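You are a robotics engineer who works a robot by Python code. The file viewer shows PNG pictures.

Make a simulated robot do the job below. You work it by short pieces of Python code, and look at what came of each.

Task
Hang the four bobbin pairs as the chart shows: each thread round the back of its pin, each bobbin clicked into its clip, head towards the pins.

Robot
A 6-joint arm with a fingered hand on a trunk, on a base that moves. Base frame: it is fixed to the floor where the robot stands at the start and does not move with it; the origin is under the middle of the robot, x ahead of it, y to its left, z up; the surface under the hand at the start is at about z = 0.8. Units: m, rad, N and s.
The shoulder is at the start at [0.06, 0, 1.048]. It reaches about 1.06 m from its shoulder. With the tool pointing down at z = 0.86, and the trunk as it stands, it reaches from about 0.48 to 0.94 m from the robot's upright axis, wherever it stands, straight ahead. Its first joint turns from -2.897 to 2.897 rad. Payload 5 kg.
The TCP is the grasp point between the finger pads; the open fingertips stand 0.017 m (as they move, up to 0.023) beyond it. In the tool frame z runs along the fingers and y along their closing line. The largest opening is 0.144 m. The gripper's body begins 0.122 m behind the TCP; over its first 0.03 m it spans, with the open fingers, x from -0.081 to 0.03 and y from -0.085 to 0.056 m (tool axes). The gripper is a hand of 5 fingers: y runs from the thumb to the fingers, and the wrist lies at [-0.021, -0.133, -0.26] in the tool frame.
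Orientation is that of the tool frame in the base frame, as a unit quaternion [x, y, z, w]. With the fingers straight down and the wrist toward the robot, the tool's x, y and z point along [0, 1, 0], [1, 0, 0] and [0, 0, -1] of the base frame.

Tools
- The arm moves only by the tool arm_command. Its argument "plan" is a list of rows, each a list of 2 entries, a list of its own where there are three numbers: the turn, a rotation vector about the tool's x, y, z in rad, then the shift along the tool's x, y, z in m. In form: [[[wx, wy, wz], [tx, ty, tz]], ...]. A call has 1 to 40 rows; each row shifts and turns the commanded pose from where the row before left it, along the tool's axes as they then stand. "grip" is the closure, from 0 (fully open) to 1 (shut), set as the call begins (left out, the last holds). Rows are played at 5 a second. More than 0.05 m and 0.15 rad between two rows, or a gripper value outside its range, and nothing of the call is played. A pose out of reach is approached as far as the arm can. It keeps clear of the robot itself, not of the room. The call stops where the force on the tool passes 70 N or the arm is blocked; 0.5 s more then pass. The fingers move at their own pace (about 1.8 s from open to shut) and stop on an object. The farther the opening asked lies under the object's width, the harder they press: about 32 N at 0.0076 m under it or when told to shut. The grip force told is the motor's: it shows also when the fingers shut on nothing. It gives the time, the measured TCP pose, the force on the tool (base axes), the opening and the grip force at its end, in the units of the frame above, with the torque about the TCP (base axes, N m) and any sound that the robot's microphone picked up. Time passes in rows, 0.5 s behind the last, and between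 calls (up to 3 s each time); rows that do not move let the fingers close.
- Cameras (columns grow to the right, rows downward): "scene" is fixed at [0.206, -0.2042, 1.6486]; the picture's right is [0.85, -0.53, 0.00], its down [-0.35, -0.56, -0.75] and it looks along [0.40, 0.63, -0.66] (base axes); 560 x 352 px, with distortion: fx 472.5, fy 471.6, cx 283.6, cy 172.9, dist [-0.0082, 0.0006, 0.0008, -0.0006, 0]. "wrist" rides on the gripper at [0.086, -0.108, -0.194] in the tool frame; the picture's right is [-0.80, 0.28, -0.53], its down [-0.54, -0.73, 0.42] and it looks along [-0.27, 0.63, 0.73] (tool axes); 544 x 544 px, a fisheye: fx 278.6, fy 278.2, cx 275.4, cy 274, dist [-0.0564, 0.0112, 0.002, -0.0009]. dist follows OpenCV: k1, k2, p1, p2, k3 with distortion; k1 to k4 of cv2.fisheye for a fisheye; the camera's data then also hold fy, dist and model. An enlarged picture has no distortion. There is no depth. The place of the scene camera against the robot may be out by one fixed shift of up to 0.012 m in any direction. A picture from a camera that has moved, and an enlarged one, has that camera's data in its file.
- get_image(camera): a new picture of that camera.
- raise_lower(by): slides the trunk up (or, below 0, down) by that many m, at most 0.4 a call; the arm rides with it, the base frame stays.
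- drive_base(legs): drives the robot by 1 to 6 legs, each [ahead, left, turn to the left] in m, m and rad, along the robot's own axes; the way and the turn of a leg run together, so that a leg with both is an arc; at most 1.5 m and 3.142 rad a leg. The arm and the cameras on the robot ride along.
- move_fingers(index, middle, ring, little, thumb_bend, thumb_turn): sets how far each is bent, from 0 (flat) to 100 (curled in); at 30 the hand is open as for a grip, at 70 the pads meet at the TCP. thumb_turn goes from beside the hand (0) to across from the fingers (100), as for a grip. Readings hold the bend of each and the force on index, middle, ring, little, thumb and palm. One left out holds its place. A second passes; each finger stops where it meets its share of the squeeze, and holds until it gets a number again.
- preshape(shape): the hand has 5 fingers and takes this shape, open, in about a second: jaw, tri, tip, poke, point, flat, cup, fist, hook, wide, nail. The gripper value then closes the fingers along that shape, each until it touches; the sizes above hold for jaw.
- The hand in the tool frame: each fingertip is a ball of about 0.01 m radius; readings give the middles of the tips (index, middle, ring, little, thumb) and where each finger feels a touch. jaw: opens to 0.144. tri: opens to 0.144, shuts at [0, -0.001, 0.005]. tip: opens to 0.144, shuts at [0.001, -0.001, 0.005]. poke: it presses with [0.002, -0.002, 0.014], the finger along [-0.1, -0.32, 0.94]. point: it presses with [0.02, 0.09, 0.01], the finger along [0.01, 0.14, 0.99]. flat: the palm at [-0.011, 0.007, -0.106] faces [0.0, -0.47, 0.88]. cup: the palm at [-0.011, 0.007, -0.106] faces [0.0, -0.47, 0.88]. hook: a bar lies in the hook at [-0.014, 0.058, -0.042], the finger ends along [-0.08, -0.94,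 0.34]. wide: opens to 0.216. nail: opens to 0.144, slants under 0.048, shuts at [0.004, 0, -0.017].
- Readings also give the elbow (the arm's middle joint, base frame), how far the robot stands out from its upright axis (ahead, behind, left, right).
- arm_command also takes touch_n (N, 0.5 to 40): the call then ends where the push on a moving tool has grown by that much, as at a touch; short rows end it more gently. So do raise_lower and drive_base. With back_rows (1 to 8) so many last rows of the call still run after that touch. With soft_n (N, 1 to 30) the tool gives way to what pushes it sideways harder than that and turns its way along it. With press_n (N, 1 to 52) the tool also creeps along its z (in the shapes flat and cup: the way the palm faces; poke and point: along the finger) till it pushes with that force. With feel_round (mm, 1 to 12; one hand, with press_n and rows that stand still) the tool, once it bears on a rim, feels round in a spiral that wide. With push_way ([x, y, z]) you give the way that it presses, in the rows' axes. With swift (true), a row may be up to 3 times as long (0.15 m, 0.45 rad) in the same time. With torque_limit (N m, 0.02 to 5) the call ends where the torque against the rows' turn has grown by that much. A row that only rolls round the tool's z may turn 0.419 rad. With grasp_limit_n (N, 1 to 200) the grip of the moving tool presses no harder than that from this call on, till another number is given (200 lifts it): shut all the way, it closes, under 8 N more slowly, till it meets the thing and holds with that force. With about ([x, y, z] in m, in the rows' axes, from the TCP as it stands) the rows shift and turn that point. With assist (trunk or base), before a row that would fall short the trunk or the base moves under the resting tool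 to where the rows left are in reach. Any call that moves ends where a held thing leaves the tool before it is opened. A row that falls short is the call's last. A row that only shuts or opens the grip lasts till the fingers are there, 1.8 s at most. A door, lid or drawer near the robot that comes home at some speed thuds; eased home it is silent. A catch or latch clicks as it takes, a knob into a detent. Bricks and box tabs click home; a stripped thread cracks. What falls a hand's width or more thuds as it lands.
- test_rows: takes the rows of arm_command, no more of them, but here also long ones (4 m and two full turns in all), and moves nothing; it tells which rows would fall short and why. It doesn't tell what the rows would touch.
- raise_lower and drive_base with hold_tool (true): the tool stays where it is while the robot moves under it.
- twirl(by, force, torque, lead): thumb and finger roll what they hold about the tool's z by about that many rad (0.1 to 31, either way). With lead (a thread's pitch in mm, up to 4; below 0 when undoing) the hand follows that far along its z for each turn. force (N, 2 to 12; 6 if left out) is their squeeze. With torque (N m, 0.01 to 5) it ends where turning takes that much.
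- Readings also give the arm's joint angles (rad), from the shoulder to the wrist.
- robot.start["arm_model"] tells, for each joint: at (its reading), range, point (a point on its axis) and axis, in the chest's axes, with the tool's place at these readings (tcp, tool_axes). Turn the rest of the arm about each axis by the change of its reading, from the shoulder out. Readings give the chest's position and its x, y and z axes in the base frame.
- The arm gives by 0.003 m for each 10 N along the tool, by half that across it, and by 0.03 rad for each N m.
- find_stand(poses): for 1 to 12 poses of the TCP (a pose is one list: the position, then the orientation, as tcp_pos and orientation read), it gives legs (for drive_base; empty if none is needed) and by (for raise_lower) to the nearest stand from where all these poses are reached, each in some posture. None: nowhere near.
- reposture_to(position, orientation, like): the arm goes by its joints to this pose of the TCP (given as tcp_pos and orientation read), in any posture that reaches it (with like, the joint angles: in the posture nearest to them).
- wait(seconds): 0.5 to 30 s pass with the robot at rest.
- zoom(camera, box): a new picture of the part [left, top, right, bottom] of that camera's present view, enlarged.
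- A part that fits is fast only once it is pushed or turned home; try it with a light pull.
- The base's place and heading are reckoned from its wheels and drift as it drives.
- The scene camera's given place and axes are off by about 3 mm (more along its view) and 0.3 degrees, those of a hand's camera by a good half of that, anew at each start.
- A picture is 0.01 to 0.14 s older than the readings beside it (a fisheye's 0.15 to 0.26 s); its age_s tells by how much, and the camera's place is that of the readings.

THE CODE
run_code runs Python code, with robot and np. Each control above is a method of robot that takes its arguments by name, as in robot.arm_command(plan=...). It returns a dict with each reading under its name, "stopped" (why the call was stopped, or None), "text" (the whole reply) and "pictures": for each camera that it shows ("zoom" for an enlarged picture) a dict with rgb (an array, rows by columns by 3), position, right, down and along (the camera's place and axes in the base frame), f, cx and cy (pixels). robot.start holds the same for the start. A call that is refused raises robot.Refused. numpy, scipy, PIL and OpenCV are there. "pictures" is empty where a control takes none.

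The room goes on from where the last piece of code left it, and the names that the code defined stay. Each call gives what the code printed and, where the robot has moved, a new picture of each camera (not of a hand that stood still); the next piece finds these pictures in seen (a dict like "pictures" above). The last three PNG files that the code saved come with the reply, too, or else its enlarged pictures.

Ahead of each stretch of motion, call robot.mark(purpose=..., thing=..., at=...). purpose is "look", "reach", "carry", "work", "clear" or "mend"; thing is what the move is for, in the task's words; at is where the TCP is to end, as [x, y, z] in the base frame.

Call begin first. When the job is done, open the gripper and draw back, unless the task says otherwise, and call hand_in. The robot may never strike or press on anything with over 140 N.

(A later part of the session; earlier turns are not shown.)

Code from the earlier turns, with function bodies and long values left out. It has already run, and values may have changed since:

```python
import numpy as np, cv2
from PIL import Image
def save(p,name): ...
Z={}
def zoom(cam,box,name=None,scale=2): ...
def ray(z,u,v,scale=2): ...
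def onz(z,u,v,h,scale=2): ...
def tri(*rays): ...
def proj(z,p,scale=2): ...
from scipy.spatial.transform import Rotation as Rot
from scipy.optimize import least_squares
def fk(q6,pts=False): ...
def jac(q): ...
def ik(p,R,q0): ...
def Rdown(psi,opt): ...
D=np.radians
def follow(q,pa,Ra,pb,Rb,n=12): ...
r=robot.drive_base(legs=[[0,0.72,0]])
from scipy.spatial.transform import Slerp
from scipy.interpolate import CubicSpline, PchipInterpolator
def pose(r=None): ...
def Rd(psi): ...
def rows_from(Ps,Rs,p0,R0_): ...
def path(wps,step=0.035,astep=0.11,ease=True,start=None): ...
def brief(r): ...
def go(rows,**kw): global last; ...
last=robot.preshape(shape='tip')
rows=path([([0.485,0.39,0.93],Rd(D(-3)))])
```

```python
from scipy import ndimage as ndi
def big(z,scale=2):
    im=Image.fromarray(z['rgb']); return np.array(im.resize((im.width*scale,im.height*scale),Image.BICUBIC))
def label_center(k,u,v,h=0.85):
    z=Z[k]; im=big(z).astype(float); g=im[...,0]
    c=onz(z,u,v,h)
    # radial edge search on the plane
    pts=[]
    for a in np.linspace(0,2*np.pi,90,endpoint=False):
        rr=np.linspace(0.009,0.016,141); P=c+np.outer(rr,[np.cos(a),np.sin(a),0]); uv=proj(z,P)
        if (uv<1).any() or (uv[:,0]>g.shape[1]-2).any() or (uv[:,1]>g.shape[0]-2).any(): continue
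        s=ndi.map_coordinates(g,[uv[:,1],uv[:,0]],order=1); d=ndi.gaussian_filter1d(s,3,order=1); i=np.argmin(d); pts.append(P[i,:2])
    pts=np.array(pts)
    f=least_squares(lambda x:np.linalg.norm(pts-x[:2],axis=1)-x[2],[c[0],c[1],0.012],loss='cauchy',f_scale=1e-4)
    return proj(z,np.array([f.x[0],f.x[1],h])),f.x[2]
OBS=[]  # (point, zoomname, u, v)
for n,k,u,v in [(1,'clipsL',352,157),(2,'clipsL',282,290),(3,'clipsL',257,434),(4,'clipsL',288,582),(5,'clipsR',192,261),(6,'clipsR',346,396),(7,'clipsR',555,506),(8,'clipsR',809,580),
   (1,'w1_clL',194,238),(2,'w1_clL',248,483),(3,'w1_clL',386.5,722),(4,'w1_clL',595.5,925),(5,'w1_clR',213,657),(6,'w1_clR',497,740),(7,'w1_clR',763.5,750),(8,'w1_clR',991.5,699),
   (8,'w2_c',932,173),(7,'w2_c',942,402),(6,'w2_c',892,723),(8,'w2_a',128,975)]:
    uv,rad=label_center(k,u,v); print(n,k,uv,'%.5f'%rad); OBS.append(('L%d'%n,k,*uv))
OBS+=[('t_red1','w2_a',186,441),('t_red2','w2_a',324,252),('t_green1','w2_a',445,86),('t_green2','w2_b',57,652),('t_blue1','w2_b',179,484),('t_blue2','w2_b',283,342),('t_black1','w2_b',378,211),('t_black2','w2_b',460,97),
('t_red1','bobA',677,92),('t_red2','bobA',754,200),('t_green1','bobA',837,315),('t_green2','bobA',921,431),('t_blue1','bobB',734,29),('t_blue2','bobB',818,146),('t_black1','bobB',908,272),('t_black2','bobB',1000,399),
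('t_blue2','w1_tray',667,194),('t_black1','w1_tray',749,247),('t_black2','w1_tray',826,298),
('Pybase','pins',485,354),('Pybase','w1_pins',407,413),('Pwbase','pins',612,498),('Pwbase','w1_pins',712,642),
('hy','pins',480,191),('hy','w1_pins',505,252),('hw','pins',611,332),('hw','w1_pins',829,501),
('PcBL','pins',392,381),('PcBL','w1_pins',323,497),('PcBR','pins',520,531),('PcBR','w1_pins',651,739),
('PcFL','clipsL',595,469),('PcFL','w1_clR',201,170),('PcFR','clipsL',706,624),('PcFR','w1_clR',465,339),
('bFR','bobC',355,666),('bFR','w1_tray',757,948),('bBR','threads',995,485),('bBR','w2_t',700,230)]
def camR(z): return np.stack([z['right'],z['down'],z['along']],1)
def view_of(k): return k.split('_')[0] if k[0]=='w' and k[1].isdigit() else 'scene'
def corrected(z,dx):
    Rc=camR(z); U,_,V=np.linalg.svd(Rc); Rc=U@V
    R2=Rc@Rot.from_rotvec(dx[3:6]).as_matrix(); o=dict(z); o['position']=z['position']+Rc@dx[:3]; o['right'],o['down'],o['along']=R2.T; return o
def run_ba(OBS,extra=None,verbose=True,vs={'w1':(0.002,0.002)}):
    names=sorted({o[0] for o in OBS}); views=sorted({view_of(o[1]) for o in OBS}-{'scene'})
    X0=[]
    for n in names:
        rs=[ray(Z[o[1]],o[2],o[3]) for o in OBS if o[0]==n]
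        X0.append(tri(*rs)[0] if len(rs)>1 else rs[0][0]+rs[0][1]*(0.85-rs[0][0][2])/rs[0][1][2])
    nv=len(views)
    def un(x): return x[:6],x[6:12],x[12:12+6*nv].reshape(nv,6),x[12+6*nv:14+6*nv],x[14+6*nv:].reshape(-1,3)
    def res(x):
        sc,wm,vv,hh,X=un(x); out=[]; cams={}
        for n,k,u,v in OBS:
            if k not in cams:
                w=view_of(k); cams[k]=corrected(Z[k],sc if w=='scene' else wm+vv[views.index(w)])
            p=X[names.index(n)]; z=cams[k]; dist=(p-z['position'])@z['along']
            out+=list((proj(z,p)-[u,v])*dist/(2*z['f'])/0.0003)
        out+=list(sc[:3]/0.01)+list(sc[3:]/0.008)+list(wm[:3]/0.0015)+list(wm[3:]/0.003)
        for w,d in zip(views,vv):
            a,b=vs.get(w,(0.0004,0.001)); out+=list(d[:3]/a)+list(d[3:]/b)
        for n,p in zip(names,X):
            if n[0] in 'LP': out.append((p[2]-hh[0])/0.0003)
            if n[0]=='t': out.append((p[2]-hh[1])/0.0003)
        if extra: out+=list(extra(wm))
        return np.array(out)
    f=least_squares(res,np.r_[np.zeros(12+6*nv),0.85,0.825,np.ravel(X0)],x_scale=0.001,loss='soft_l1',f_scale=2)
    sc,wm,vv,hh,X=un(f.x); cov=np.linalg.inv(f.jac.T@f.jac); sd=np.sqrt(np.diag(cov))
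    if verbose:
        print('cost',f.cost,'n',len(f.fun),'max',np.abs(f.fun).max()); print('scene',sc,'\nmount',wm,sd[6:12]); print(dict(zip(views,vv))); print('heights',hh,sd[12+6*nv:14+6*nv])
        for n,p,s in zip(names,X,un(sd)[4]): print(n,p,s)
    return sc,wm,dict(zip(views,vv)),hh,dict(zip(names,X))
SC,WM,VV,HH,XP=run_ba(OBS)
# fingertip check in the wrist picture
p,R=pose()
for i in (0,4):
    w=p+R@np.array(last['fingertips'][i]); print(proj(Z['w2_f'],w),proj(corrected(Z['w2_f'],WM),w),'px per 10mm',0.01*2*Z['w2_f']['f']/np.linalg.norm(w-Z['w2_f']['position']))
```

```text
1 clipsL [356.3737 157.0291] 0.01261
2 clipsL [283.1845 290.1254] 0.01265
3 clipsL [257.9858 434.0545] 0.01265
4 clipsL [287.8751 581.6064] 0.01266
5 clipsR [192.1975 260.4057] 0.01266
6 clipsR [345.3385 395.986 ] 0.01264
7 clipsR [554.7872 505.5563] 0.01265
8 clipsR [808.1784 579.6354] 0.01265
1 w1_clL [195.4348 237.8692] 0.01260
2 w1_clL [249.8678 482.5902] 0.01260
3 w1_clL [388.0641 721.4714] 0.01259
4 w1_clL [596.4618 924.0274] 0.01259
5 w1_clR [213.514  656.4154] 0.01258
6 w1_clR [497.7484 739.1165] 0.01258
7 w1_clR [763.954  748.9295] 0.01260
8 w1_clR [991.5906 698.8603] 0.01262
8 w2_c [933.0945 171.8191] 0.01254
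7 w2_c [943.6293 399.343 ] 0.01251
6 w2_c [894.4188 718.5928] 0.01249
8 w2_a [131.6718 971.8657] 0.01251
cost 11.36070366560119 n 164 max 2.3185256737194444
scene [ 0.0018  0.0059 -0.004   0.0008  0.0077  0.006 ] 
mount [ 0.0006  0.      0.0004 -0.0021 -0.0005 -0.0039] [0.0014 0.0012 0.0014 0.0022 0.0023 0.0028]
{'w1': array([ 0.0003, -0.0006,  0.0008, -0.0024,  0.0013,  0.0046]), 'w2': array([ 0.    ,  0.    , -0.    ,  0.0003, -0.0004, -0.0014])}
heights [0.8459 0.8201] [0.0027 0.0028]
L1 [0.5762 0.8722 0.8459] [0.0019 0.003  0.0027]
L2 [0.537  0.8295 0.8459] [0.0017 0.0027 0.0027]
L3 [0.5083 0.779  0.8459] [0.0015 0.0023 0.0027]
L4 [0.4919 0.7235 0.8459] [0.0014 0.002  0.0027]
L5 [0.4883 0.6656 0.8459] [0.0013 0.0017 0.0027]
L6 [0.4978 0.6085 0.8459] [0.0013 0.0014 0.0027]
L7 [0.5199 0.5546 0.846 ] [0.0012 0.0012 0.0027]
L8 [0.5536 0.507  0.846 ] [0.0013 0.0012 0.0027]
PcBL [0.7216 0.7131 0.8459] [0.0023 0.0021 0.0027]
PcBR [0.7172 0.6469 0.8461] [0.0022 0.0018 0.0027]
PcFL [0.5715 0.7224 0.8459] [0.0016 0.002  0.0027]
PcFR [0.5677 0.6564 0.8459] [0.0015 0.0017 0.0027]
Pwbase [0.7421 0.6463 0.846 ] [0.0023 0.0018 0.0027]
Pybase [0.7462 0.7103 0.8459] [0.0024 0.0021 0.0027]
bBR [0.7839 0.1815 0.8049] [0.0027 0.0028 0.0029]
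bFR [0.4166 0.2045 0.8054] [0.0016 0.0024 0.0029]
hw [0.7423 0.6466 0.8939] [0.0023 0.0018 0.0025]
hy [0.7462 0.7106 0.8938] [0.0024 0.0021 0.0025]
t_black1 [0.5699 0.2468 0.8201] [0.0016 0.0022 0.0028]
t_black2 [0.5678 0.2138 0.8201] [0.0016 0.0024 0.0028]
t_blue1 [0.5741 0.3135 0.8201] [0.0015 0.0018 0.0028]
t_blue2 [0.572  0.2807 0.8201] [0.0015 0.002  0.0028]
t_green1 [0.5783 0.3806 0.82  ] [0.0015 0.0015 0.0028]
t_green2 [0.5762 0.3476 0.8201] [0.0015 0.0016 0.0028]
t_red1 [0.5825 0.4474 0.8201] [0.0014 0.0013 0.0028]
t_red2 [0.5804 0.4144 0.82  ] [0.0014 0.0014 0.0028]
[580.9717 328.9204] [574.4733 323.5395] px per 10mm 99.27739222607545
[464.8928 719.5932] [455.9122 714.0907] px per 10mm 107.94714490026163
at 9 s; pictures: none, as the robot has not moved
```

```python
def cz(k):
    w=view_of(k); return corrected(Z[k],SC if w=='scene' else WM+VV.get(w,np.zeros(6)))
def ortho(z,org,ex,ey,size,res=0.00015,scale=2):
    """picture of the plane through org; columns along ex, rows along ey"""
    nx,ny=int(size[0]/res),int(size[1]/res)
    a,b=np.meshgrid(np.arange(nx)*res,np.arange(ny)*res)
    P=np.array(org)+a[...,None]*np.array(ex)+b[...,None]*np.array(ey)
    uv=proj(z,P,1).astype(np.float32)
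    return cv2.remap(z['rgb'],uv[...,0],uv[...,1],cv2.INTER_CUBIC)
tips=np.array([XP['t_'+n] for n in ['red1','red2','green1','green2','blue1','blue2','black1','black2']])
dv=tips[0]-tips[-1]; PSI=np.arctan2(dv[1],dv[0])-np.pi/2; print('psi',np.degrees(PSI), np.diff(tips,axis=0))
def dirv(ps): return np.array([np.cos(ps),np.sin(ps),0])
def leftv(ps): return np.array([-np.sin(ps),np.cos(ps),0])
ims=[]
for n,k in [('red1','w2_a'),('red2','w2_a'),('green1','w2_a'),('red1','bobA'),('green1','bobA')]:
    z=cz(k); t=XP['t_'+n]; e=dirv(PSI); w=z['position']-t; w-=e*(w@e); w/=np.linalg.norm(w); ey=np.cross(e,w)
    im=ortho(z,t-0.145*e-0.015*ey,e,ey,(0.155,0.03),0.000125).copy()
    for s in range(0,16): cv2.line(im,(int(s*80+40),0),(int(s*80+40),8),(255,255,255),1)
    for yy in (-7,0,7): cv2.line(im,(0,int(120+yy*8)),(60,int(120+yy*8)),(0,0,255),1); cv2.line(im,(400,int(120+yy*8)),(430,int(120+yy*8)),(0,0,255),1)
    ims.append(im)
Image.fromarray(np.vstack(ims)).save('o.png')
```

```text
psi -3.603694648551809 [[-0.0021 -0.0329 -0.    ]
 [-0.0021 -0.0338 -0.    ]
 [-0.0021 -0.0331  0.0001]
 [-0.0021 -0.034   0.    ]
 [-0.0021 -0.0328 -0.0001]
 [-0.0021 -0.0339  0.    ]
 [-0.0021 -0.0329  0.    ]]
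at 9 s; pictures: o.png
```

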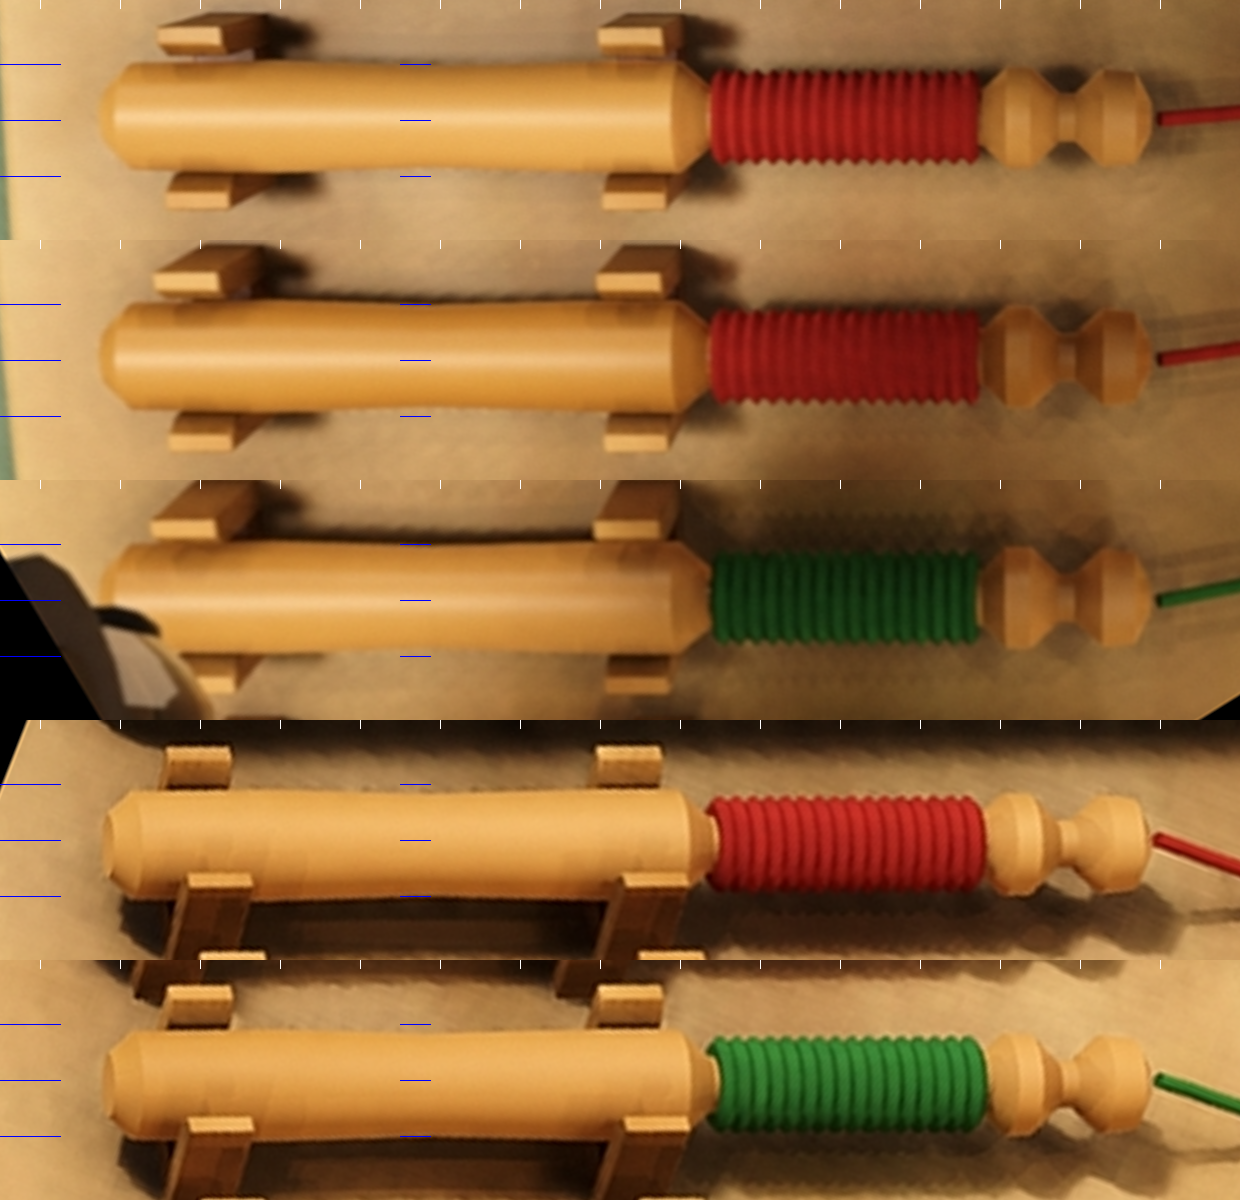

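```python
GOFF=0.0935
g=XP['t_green1']-GOFF*dirv(PSI); print(g)
robot.mark(purpose='reach',thing='green bobbin',at=[float(g[0]),float(g[1]),0.828])
go(path([([g[0],g[1],0.856],Rd(PSI))],step=0.025),grip=0.908)
zoom('wrist',[215,290,310,385],'w3_f')
zoom('wrist',[130,270,280,450],'w3_a')
zoom('wrist',[170,170,320,320],'w3_b')
P3=last
```

```text
[0.485  0.3865 0.82  ]
t 10.7 stop None tcp [0.4841 0.3866 0.8557] psi -3.67 z [ 0.002  -0.0001 -1.    ] F [-0.6, 0.3, 0.6] T [0.0, 0.04, -0.01] w 0.0128 gf 0.0
   ff [0.0, 0.0, 0.0, 0.0, 0.0, 0.0] tips [0.0011, 0.0163, 0.005] [0.0001, -0.018, 0.0036] q [0.456, 0.274, 0.0, 2.075, -1.173, 0.887, 1.648]
   >> joints allow a turn about the tool's z of: [2.793, -0.698]
at 11 s; pictures: scene, wrist, w3_f.png, w3_a.png, w3_b.png
```

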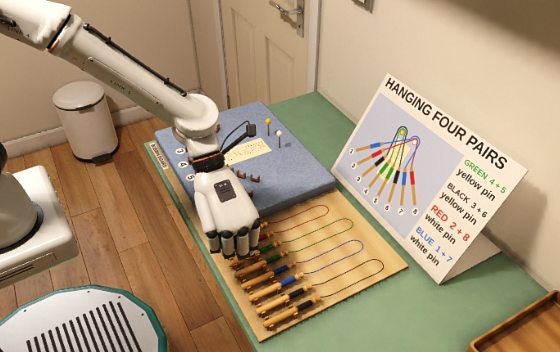

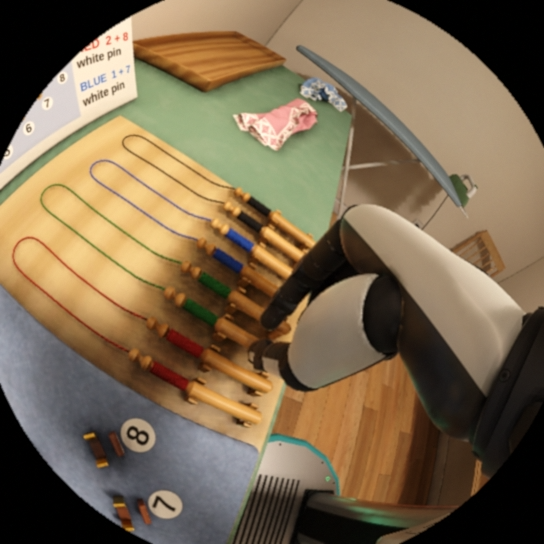

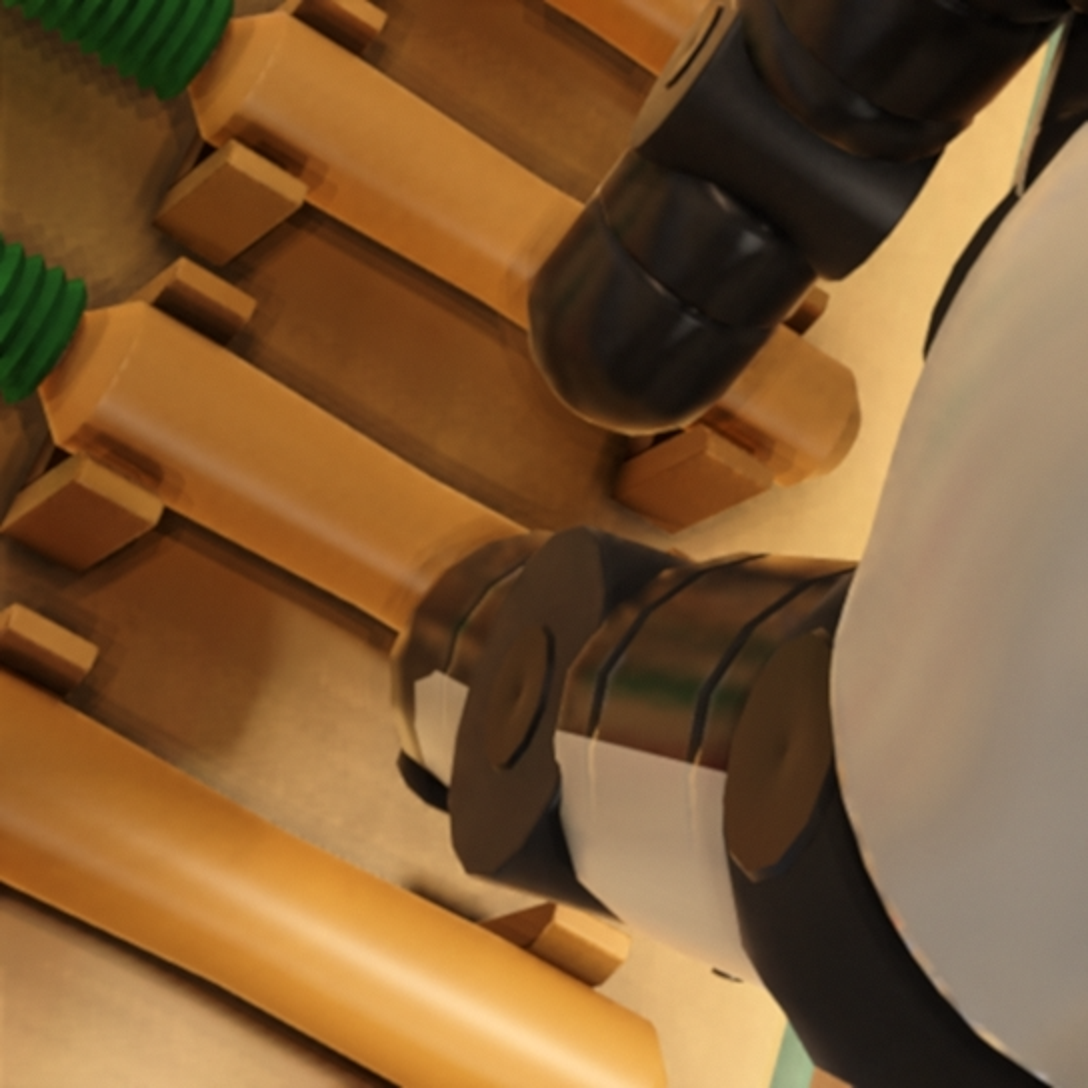

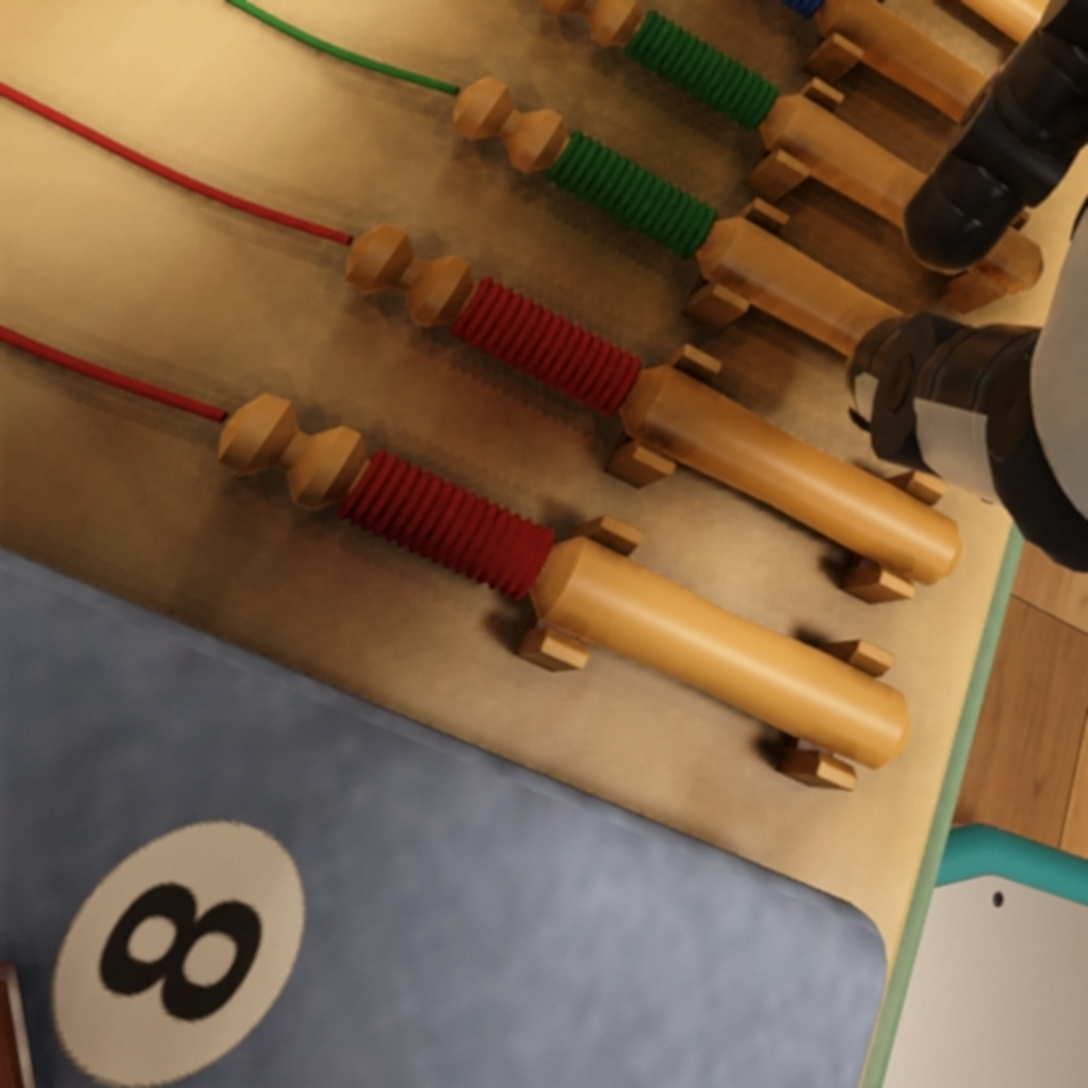

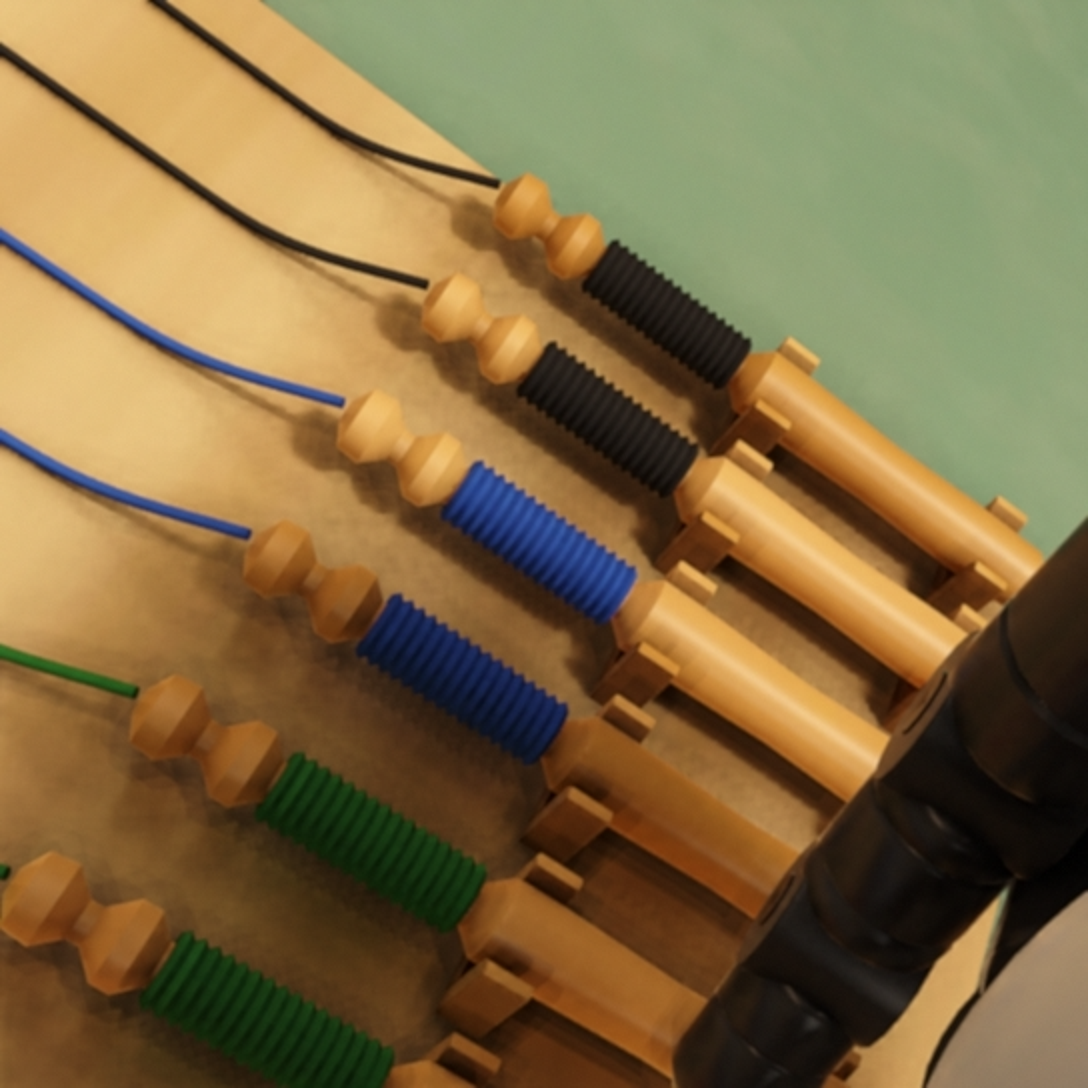

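```python
zoom('wrist',[80,410,190,535],'w3_c')
print(proj(cz('w3_c'),XP['L7']),proj(cz('w3_c'),XP['L8']))
OBS+=[('t_red1','w3_a',223,415),('t_red2','w3_a',348,240),('t_green1','w3_a',455,90),('t_green2','w3_b',135,691),('t_blue1','w3_b',247,534),('t_blue2','w3_b',341,402),('t_black1','w3_b',425,283),('t_black2','w3_b',496,183)]
for n in (7,8):
    uv,rad=label_center('w3_c',*proj(cz('w3_c'),XP['L%d'%n]),h=0.846); print(uv,rad); OBS.append(('L%d'%n,'w3_c',*uv))
SC,WM,VV,HH,XP=run_ba(OBS)
p,R=pose()
im=big(Z['w3_f']).copy()
for i,rad in ((0,0.01),(4,0.011)):
    w=p+R@np.array(last['fingertips'][i]); z=cz('w3_f'); v=w-z['position']; v/=np.linalg.norm(v); a=np.cross(v,[0,0,1]); a/=np.linalg.norm(a); b=np.cross(v,a)
    pts=np.array([proj(z,w+rad*(np.cos(t)*a+np.sin(t)*b)) for t in np.linspace(0,6.3,60)]); cv2.polylines(im,[pts.astype(np.int32)],True,(0,255,255),1); print(proj(z,w))
Image.fromarray(im).save('o.png')
```

```text
[926.5889 569.6864] [907.8115 249.5918]
[930.997  565.1627] 0.01266264169881482
[909.4963 247.4951] 0.012698939914082075
cost 20.31965862397815 n 190 max 3.96864675919359
scene [ 0.0036  0.0054 -0.0034  0.0007  0.0059  0.0045] 
mount [ 0.0007  0.0003  0.0002 -0.0021 -0.0006 -0.0027] [0.0013 0.0012 0.0013 0.0021 0.0022 0.0025]
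{'w1': array([ 0.0005, -0.0003,  0.0008, -0.0009,  0.0005,  0.0018]), 'w2': array([-0.0001, -0.0001, -0.    ,  0.0017, -0.0014, -0.004 ]), 'w3': array([ 0.0001,  0.0002, -0.    , -0.0017,  0.0011,  0.0013])}
heights [0.8463 0.8204] [0.0022 0.0022]
L1 [0.5753 0.8719 0.8463] [0.0018 0.0024 0.0022]
L2 [0.5362 0.8291 0.8463] [0.0016 0.0022 0.0022]
L3 [0.5077 0.7787 0.8463] [0.0015 0.0019 0.0022]
L4 [0.4914 0.7232 0.8463] [0.0014 0.0017 0.0022]
L5 [0.488  0.6653 0.8463] [0.0013 0.0015 0.0022]
L6 [0.4976 0.6083 0.8463] [0.0012 0.0013 0.0022]
L7 [0.5198 0.5544 0.8464] [0.0012 0.0012 0.0021]
L8 [0.5536 0.507  0.8464] [0.0012 0.0011 0.0022]
PcBL [0.721  0.7133 0.8463] [0.0019 0.0018 0.0022]
PcBR [0.7168 0.6472 0.8465] [0.0018 0.0016 0.0022]
PcFL [0.571  0.7222 0.8463] [0.0015 0.0017 0.0022]
PcFR [0.5673 0.6563 0.8463] [0.0014 0.0015 0.0022]
Pwbase [0.7417 0.6466 0.8463] [0.0019 0.0016 0.0022]
Pybase [0.7456 0.7106 0.8463] [0.002  0.0018 0.0022]
bBR [0.7845 0.1823 0.8052] [0.0023 0.0023 0.0023]
bFR [0.4175 0.2043 0.8056] [0.0015 0.002  0.0023]
hw [0.7419 0.647  0.8943] [0.0019 0.0016 0.0021]
hy [0.7456 0.7109 0.8941] [0.002  0.0018 0.0021]
t_black1 [0.5706 0.2469 0.8204] [0.0015 0.0018 0.0022]
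t_black2 [0.5686 0.214  0.8204] [0.0015 0.0019 0.0022]
t_blue1 [0.5746 0.3138 0.8204] [0.0014 0.0015 0.0022]
t_blue2 [0.5726 0.2809 0.8204] [0.0014 0.0017 0.0022]
t_green1 [0.5787 0.3808 0.8203] [0.0013 0.0013 0.0022]
t_green2 [0.5766 0.3478 0.8204] [0.0013 0.0014 0.0022]
t_red1 [0.5827 0.4475 0.8204] [0.0013 0.0012 0.0022]
t_red2 [0.5807 0.4147 0.8203] [0.0013 0.0012 0.0022]
[647.8523 297.0244]
[537.0244 662.0839]
at 11 s; pictures: w3_c.png, o.png
```

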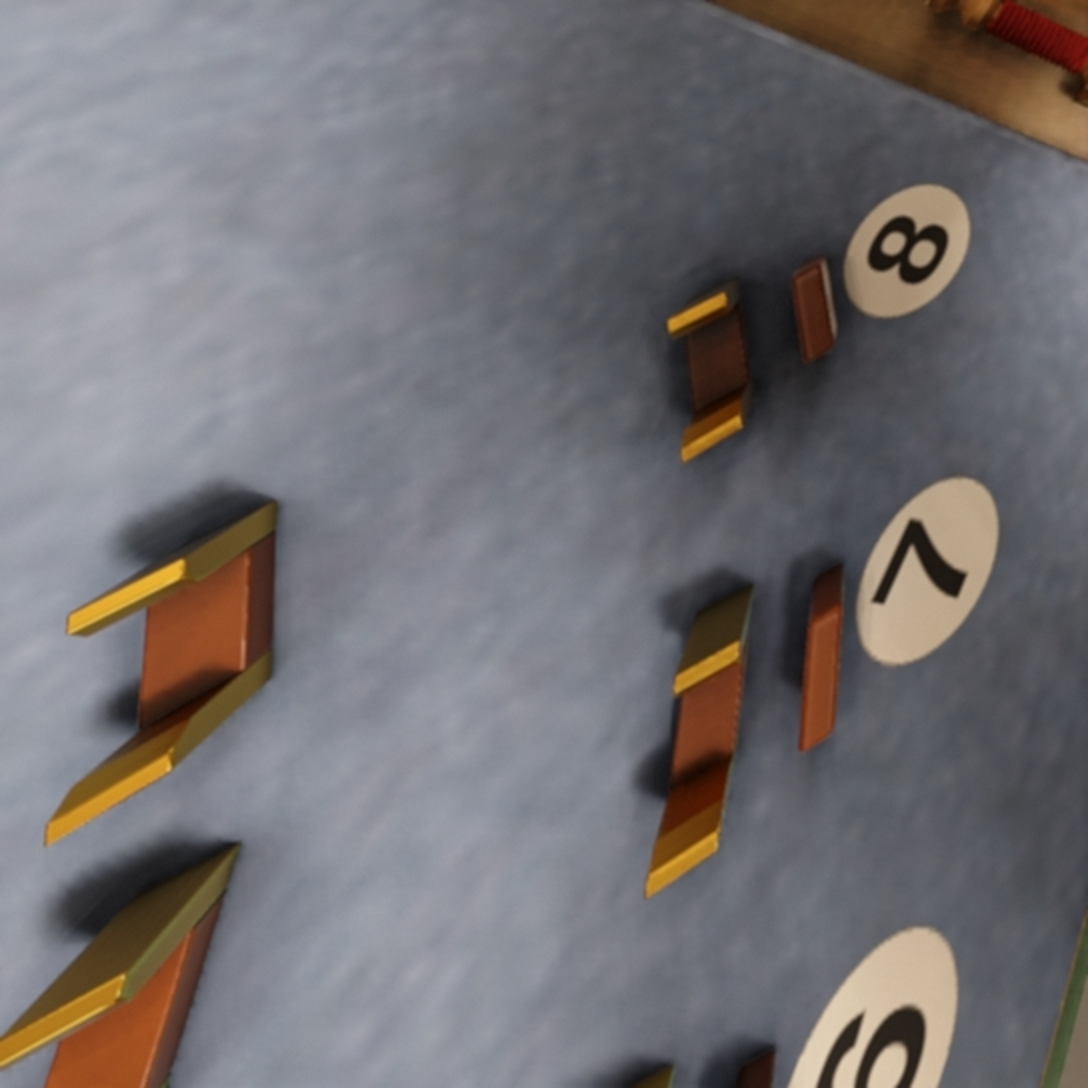

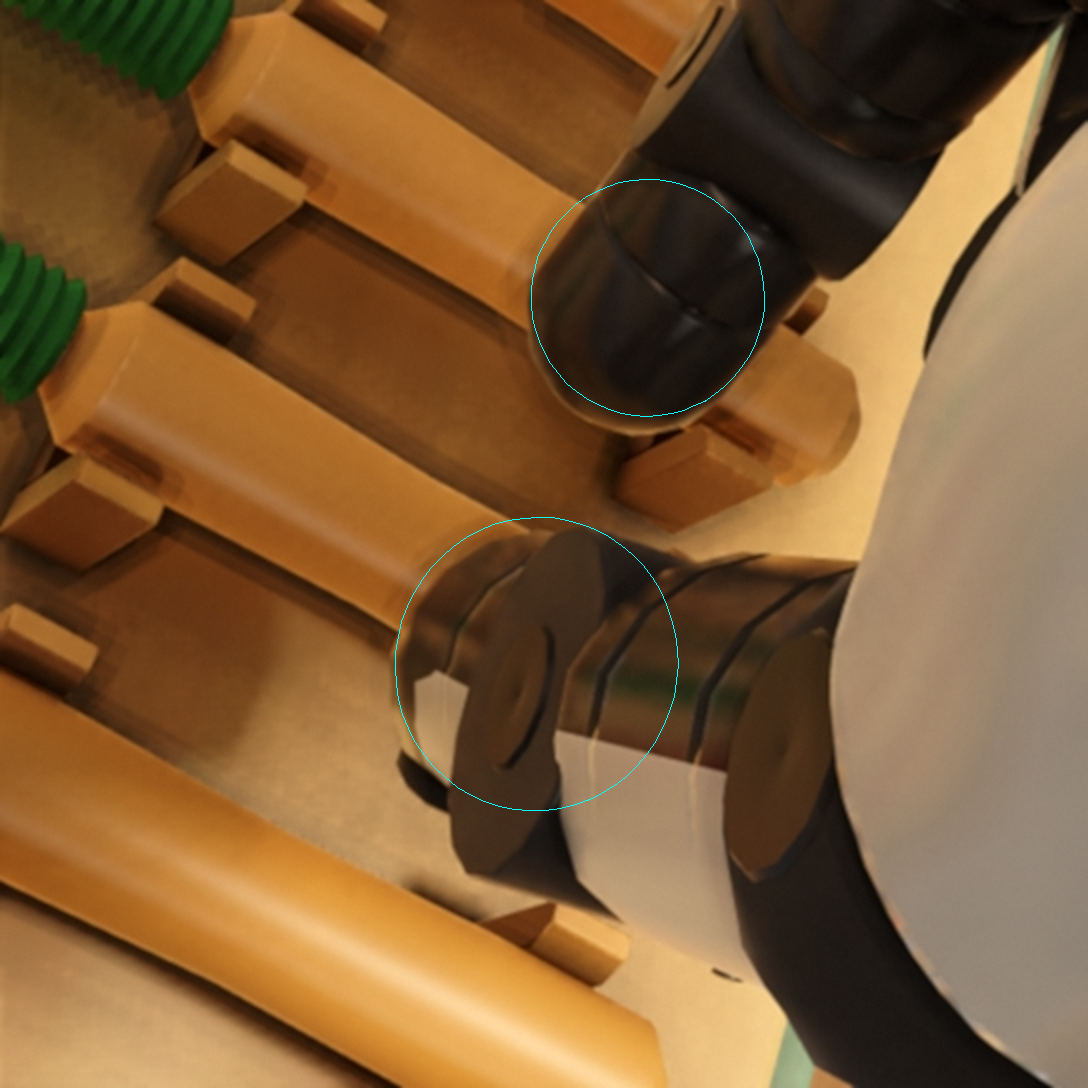

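```python
YOFF=-0.0017
g=XP['t_green1']-GOFF*dirv(PSI)+YOFF*leftv(PSI); print(g)
go(path([([g[0],g[1],0.845],Rd(PSI)),([g[0],g[1],0.8267],Rd(PSI))],step=0.005),touch_n=5)
zoom('wrist',[215,290,310,385],'w4_f')
zoom('wrist',[130,240,300,440],'w4_a')
```

```text
[0.4852 0.385  0.8203]
t 12.8 stop None tcp [0.4858 0.3863 0.8302] psi -3.55 z [ 0.0039 -0.0021 -1.    ] F [-0.2, 1.0, 3.7] T [-0.02, -0.01, 0.01] w 0.0116 gf 0.1
   ff [4.5, 0.0, 0.0, 0.0, 2.9, 0.0] tips [0.0009, 0.0147, 0.0068] [0.0006, -0.017, 0.0044] q [0.456, 0.33, 0.0, 2.079, -1.215, 0.846, 1.733]
   >> touch: [[0.0019, 0.0218, 0.0056], -, -, -, [0.0029, -0.0213, 0.0067]]
   >> joints allow a turn about the tool's z of: [2.793, -0.698]
at 13 s; pictures: scene, wrist, w4_f.png, w4_a.png
```

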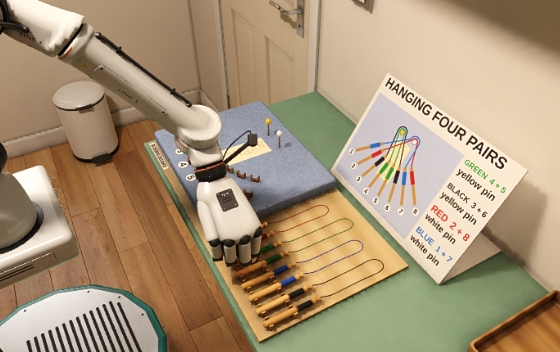

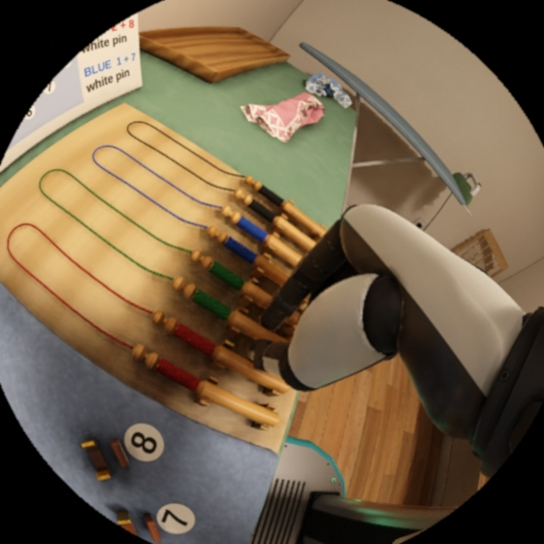

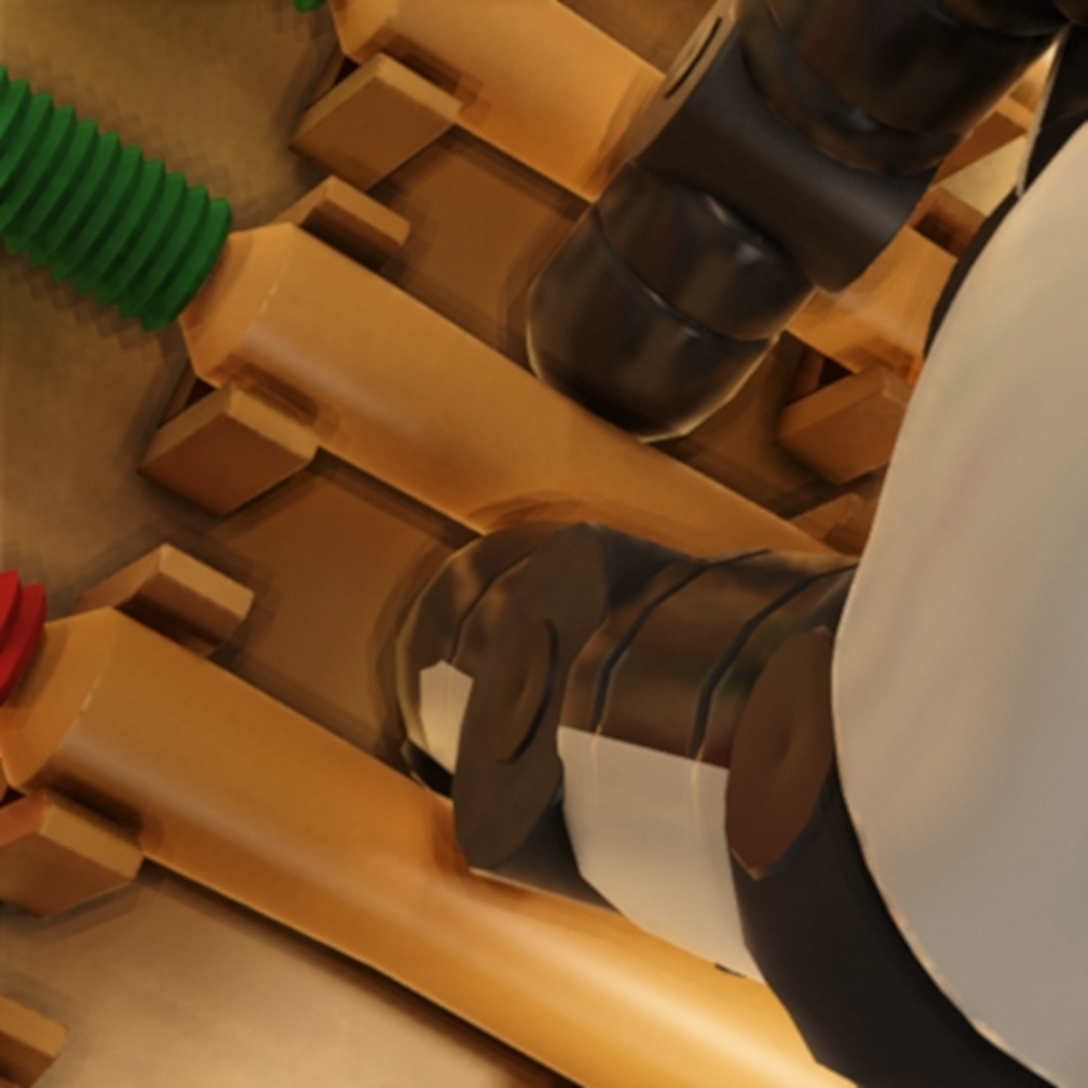

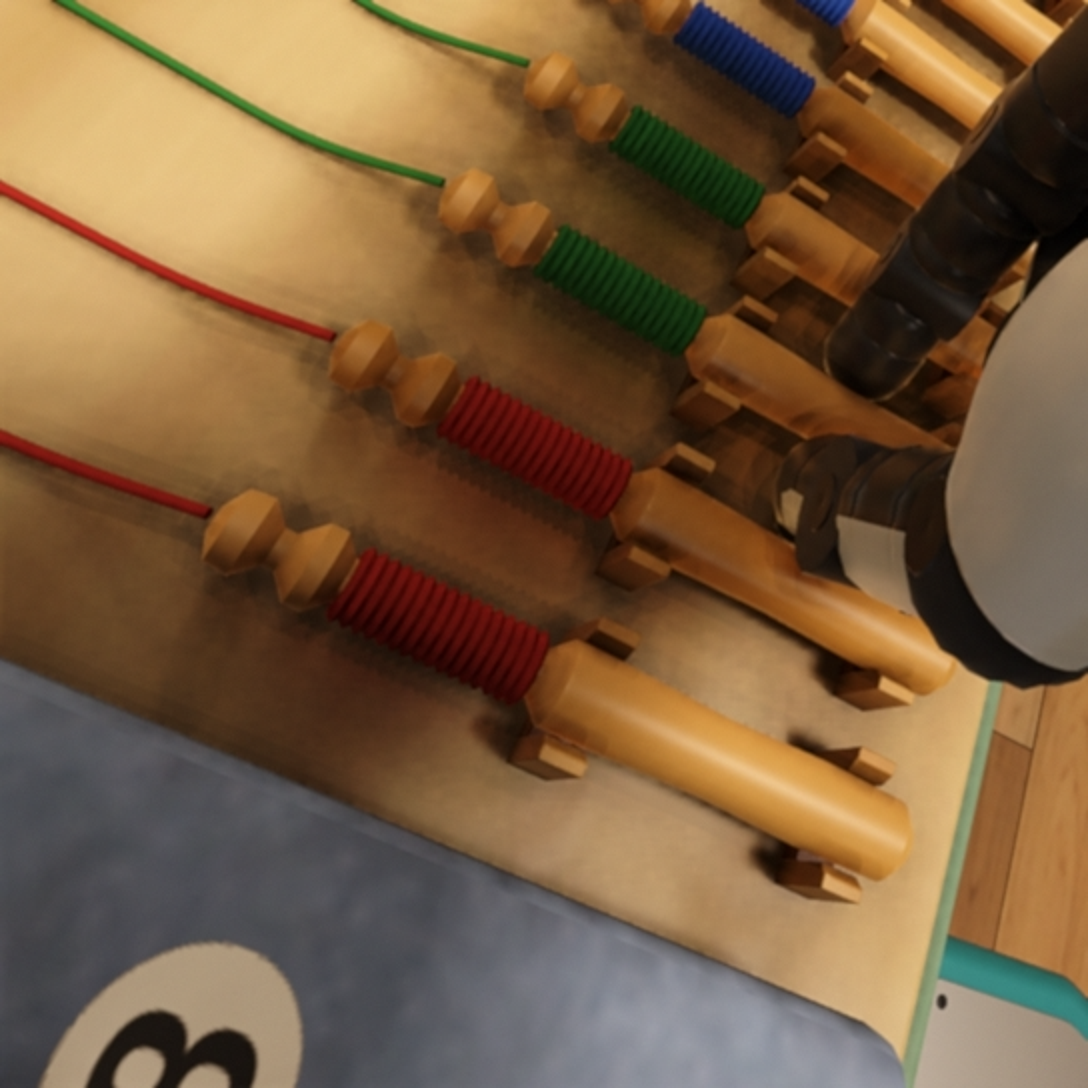

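```python
Z0=[[0,0,0],[0,0,0]]
go([[[0,0,0],[0,0.0005,0.0015]],[[0,0,0],[0,0.0005,0.0015]]],touch_n=8)
go([Z0,Z0],grip=1.0,grasp_limit_n=15)
zoom('wrist',[215,290,310,385],'w5_f')
zoom('wrist',[130,240,300,440],'w5_a')
```

```text
t 13.7 stop None tcp [0.4867 0.3853 0.8279] psi -3.32 z [ 0.0038 -0.0061 -1.    ] F [0.0, 3.0, 8.0] T [-0.17, -0.01, 0.02] w 0.0147 gf 0.0
   ff [9.8, 0.0, 0.0, 0.0, 4.5, 0.0] tips [0.0009, 0.0139, 0.0047] [0.0005, -0.0174, 0.0038] q [0.456, 0.333, 0.0, 2.08, -1.225, 0.843, 1.744]
   >> touch: [[0.0013, 0.023, 0.0037], -, -, -, [0.0016, -0.0234, 0.0057]]
   >> joints allow a turn about the tool's z of: [2.793, -0.698]
t 14.9 stop None tcp [0.4857 0.3859 0.8275] psi -3.67 z [ 0.004  -0.0001 -1.    ] F [-0.7, 1.0, 4.8] T [0.01, 0.0, -0.04] w 0.0125 gf 15.5
   ff [12.3, 0.0, 0.0, 0.0, 14.5, 0.1] tips [0.002, 0.0126, 0.0046] [-0.0005, -0.0156, 0.0039] q [0.457, 0.335, 0.0, 2.079, -1.218, 0.843, 1.738]
   >> mean force: [-0.5, 2.15, 6.12]
   >> touch: [[0.0014, 0.0059, 0.0056], -, -, -, [-0.0005, -0.0082, 0.0042]]
   >> joints allow a turn about the tool's z of: [2.793, -0.698]
at 15 s; pictures: scene, wrist, w5_f.png, w5_a.png
```

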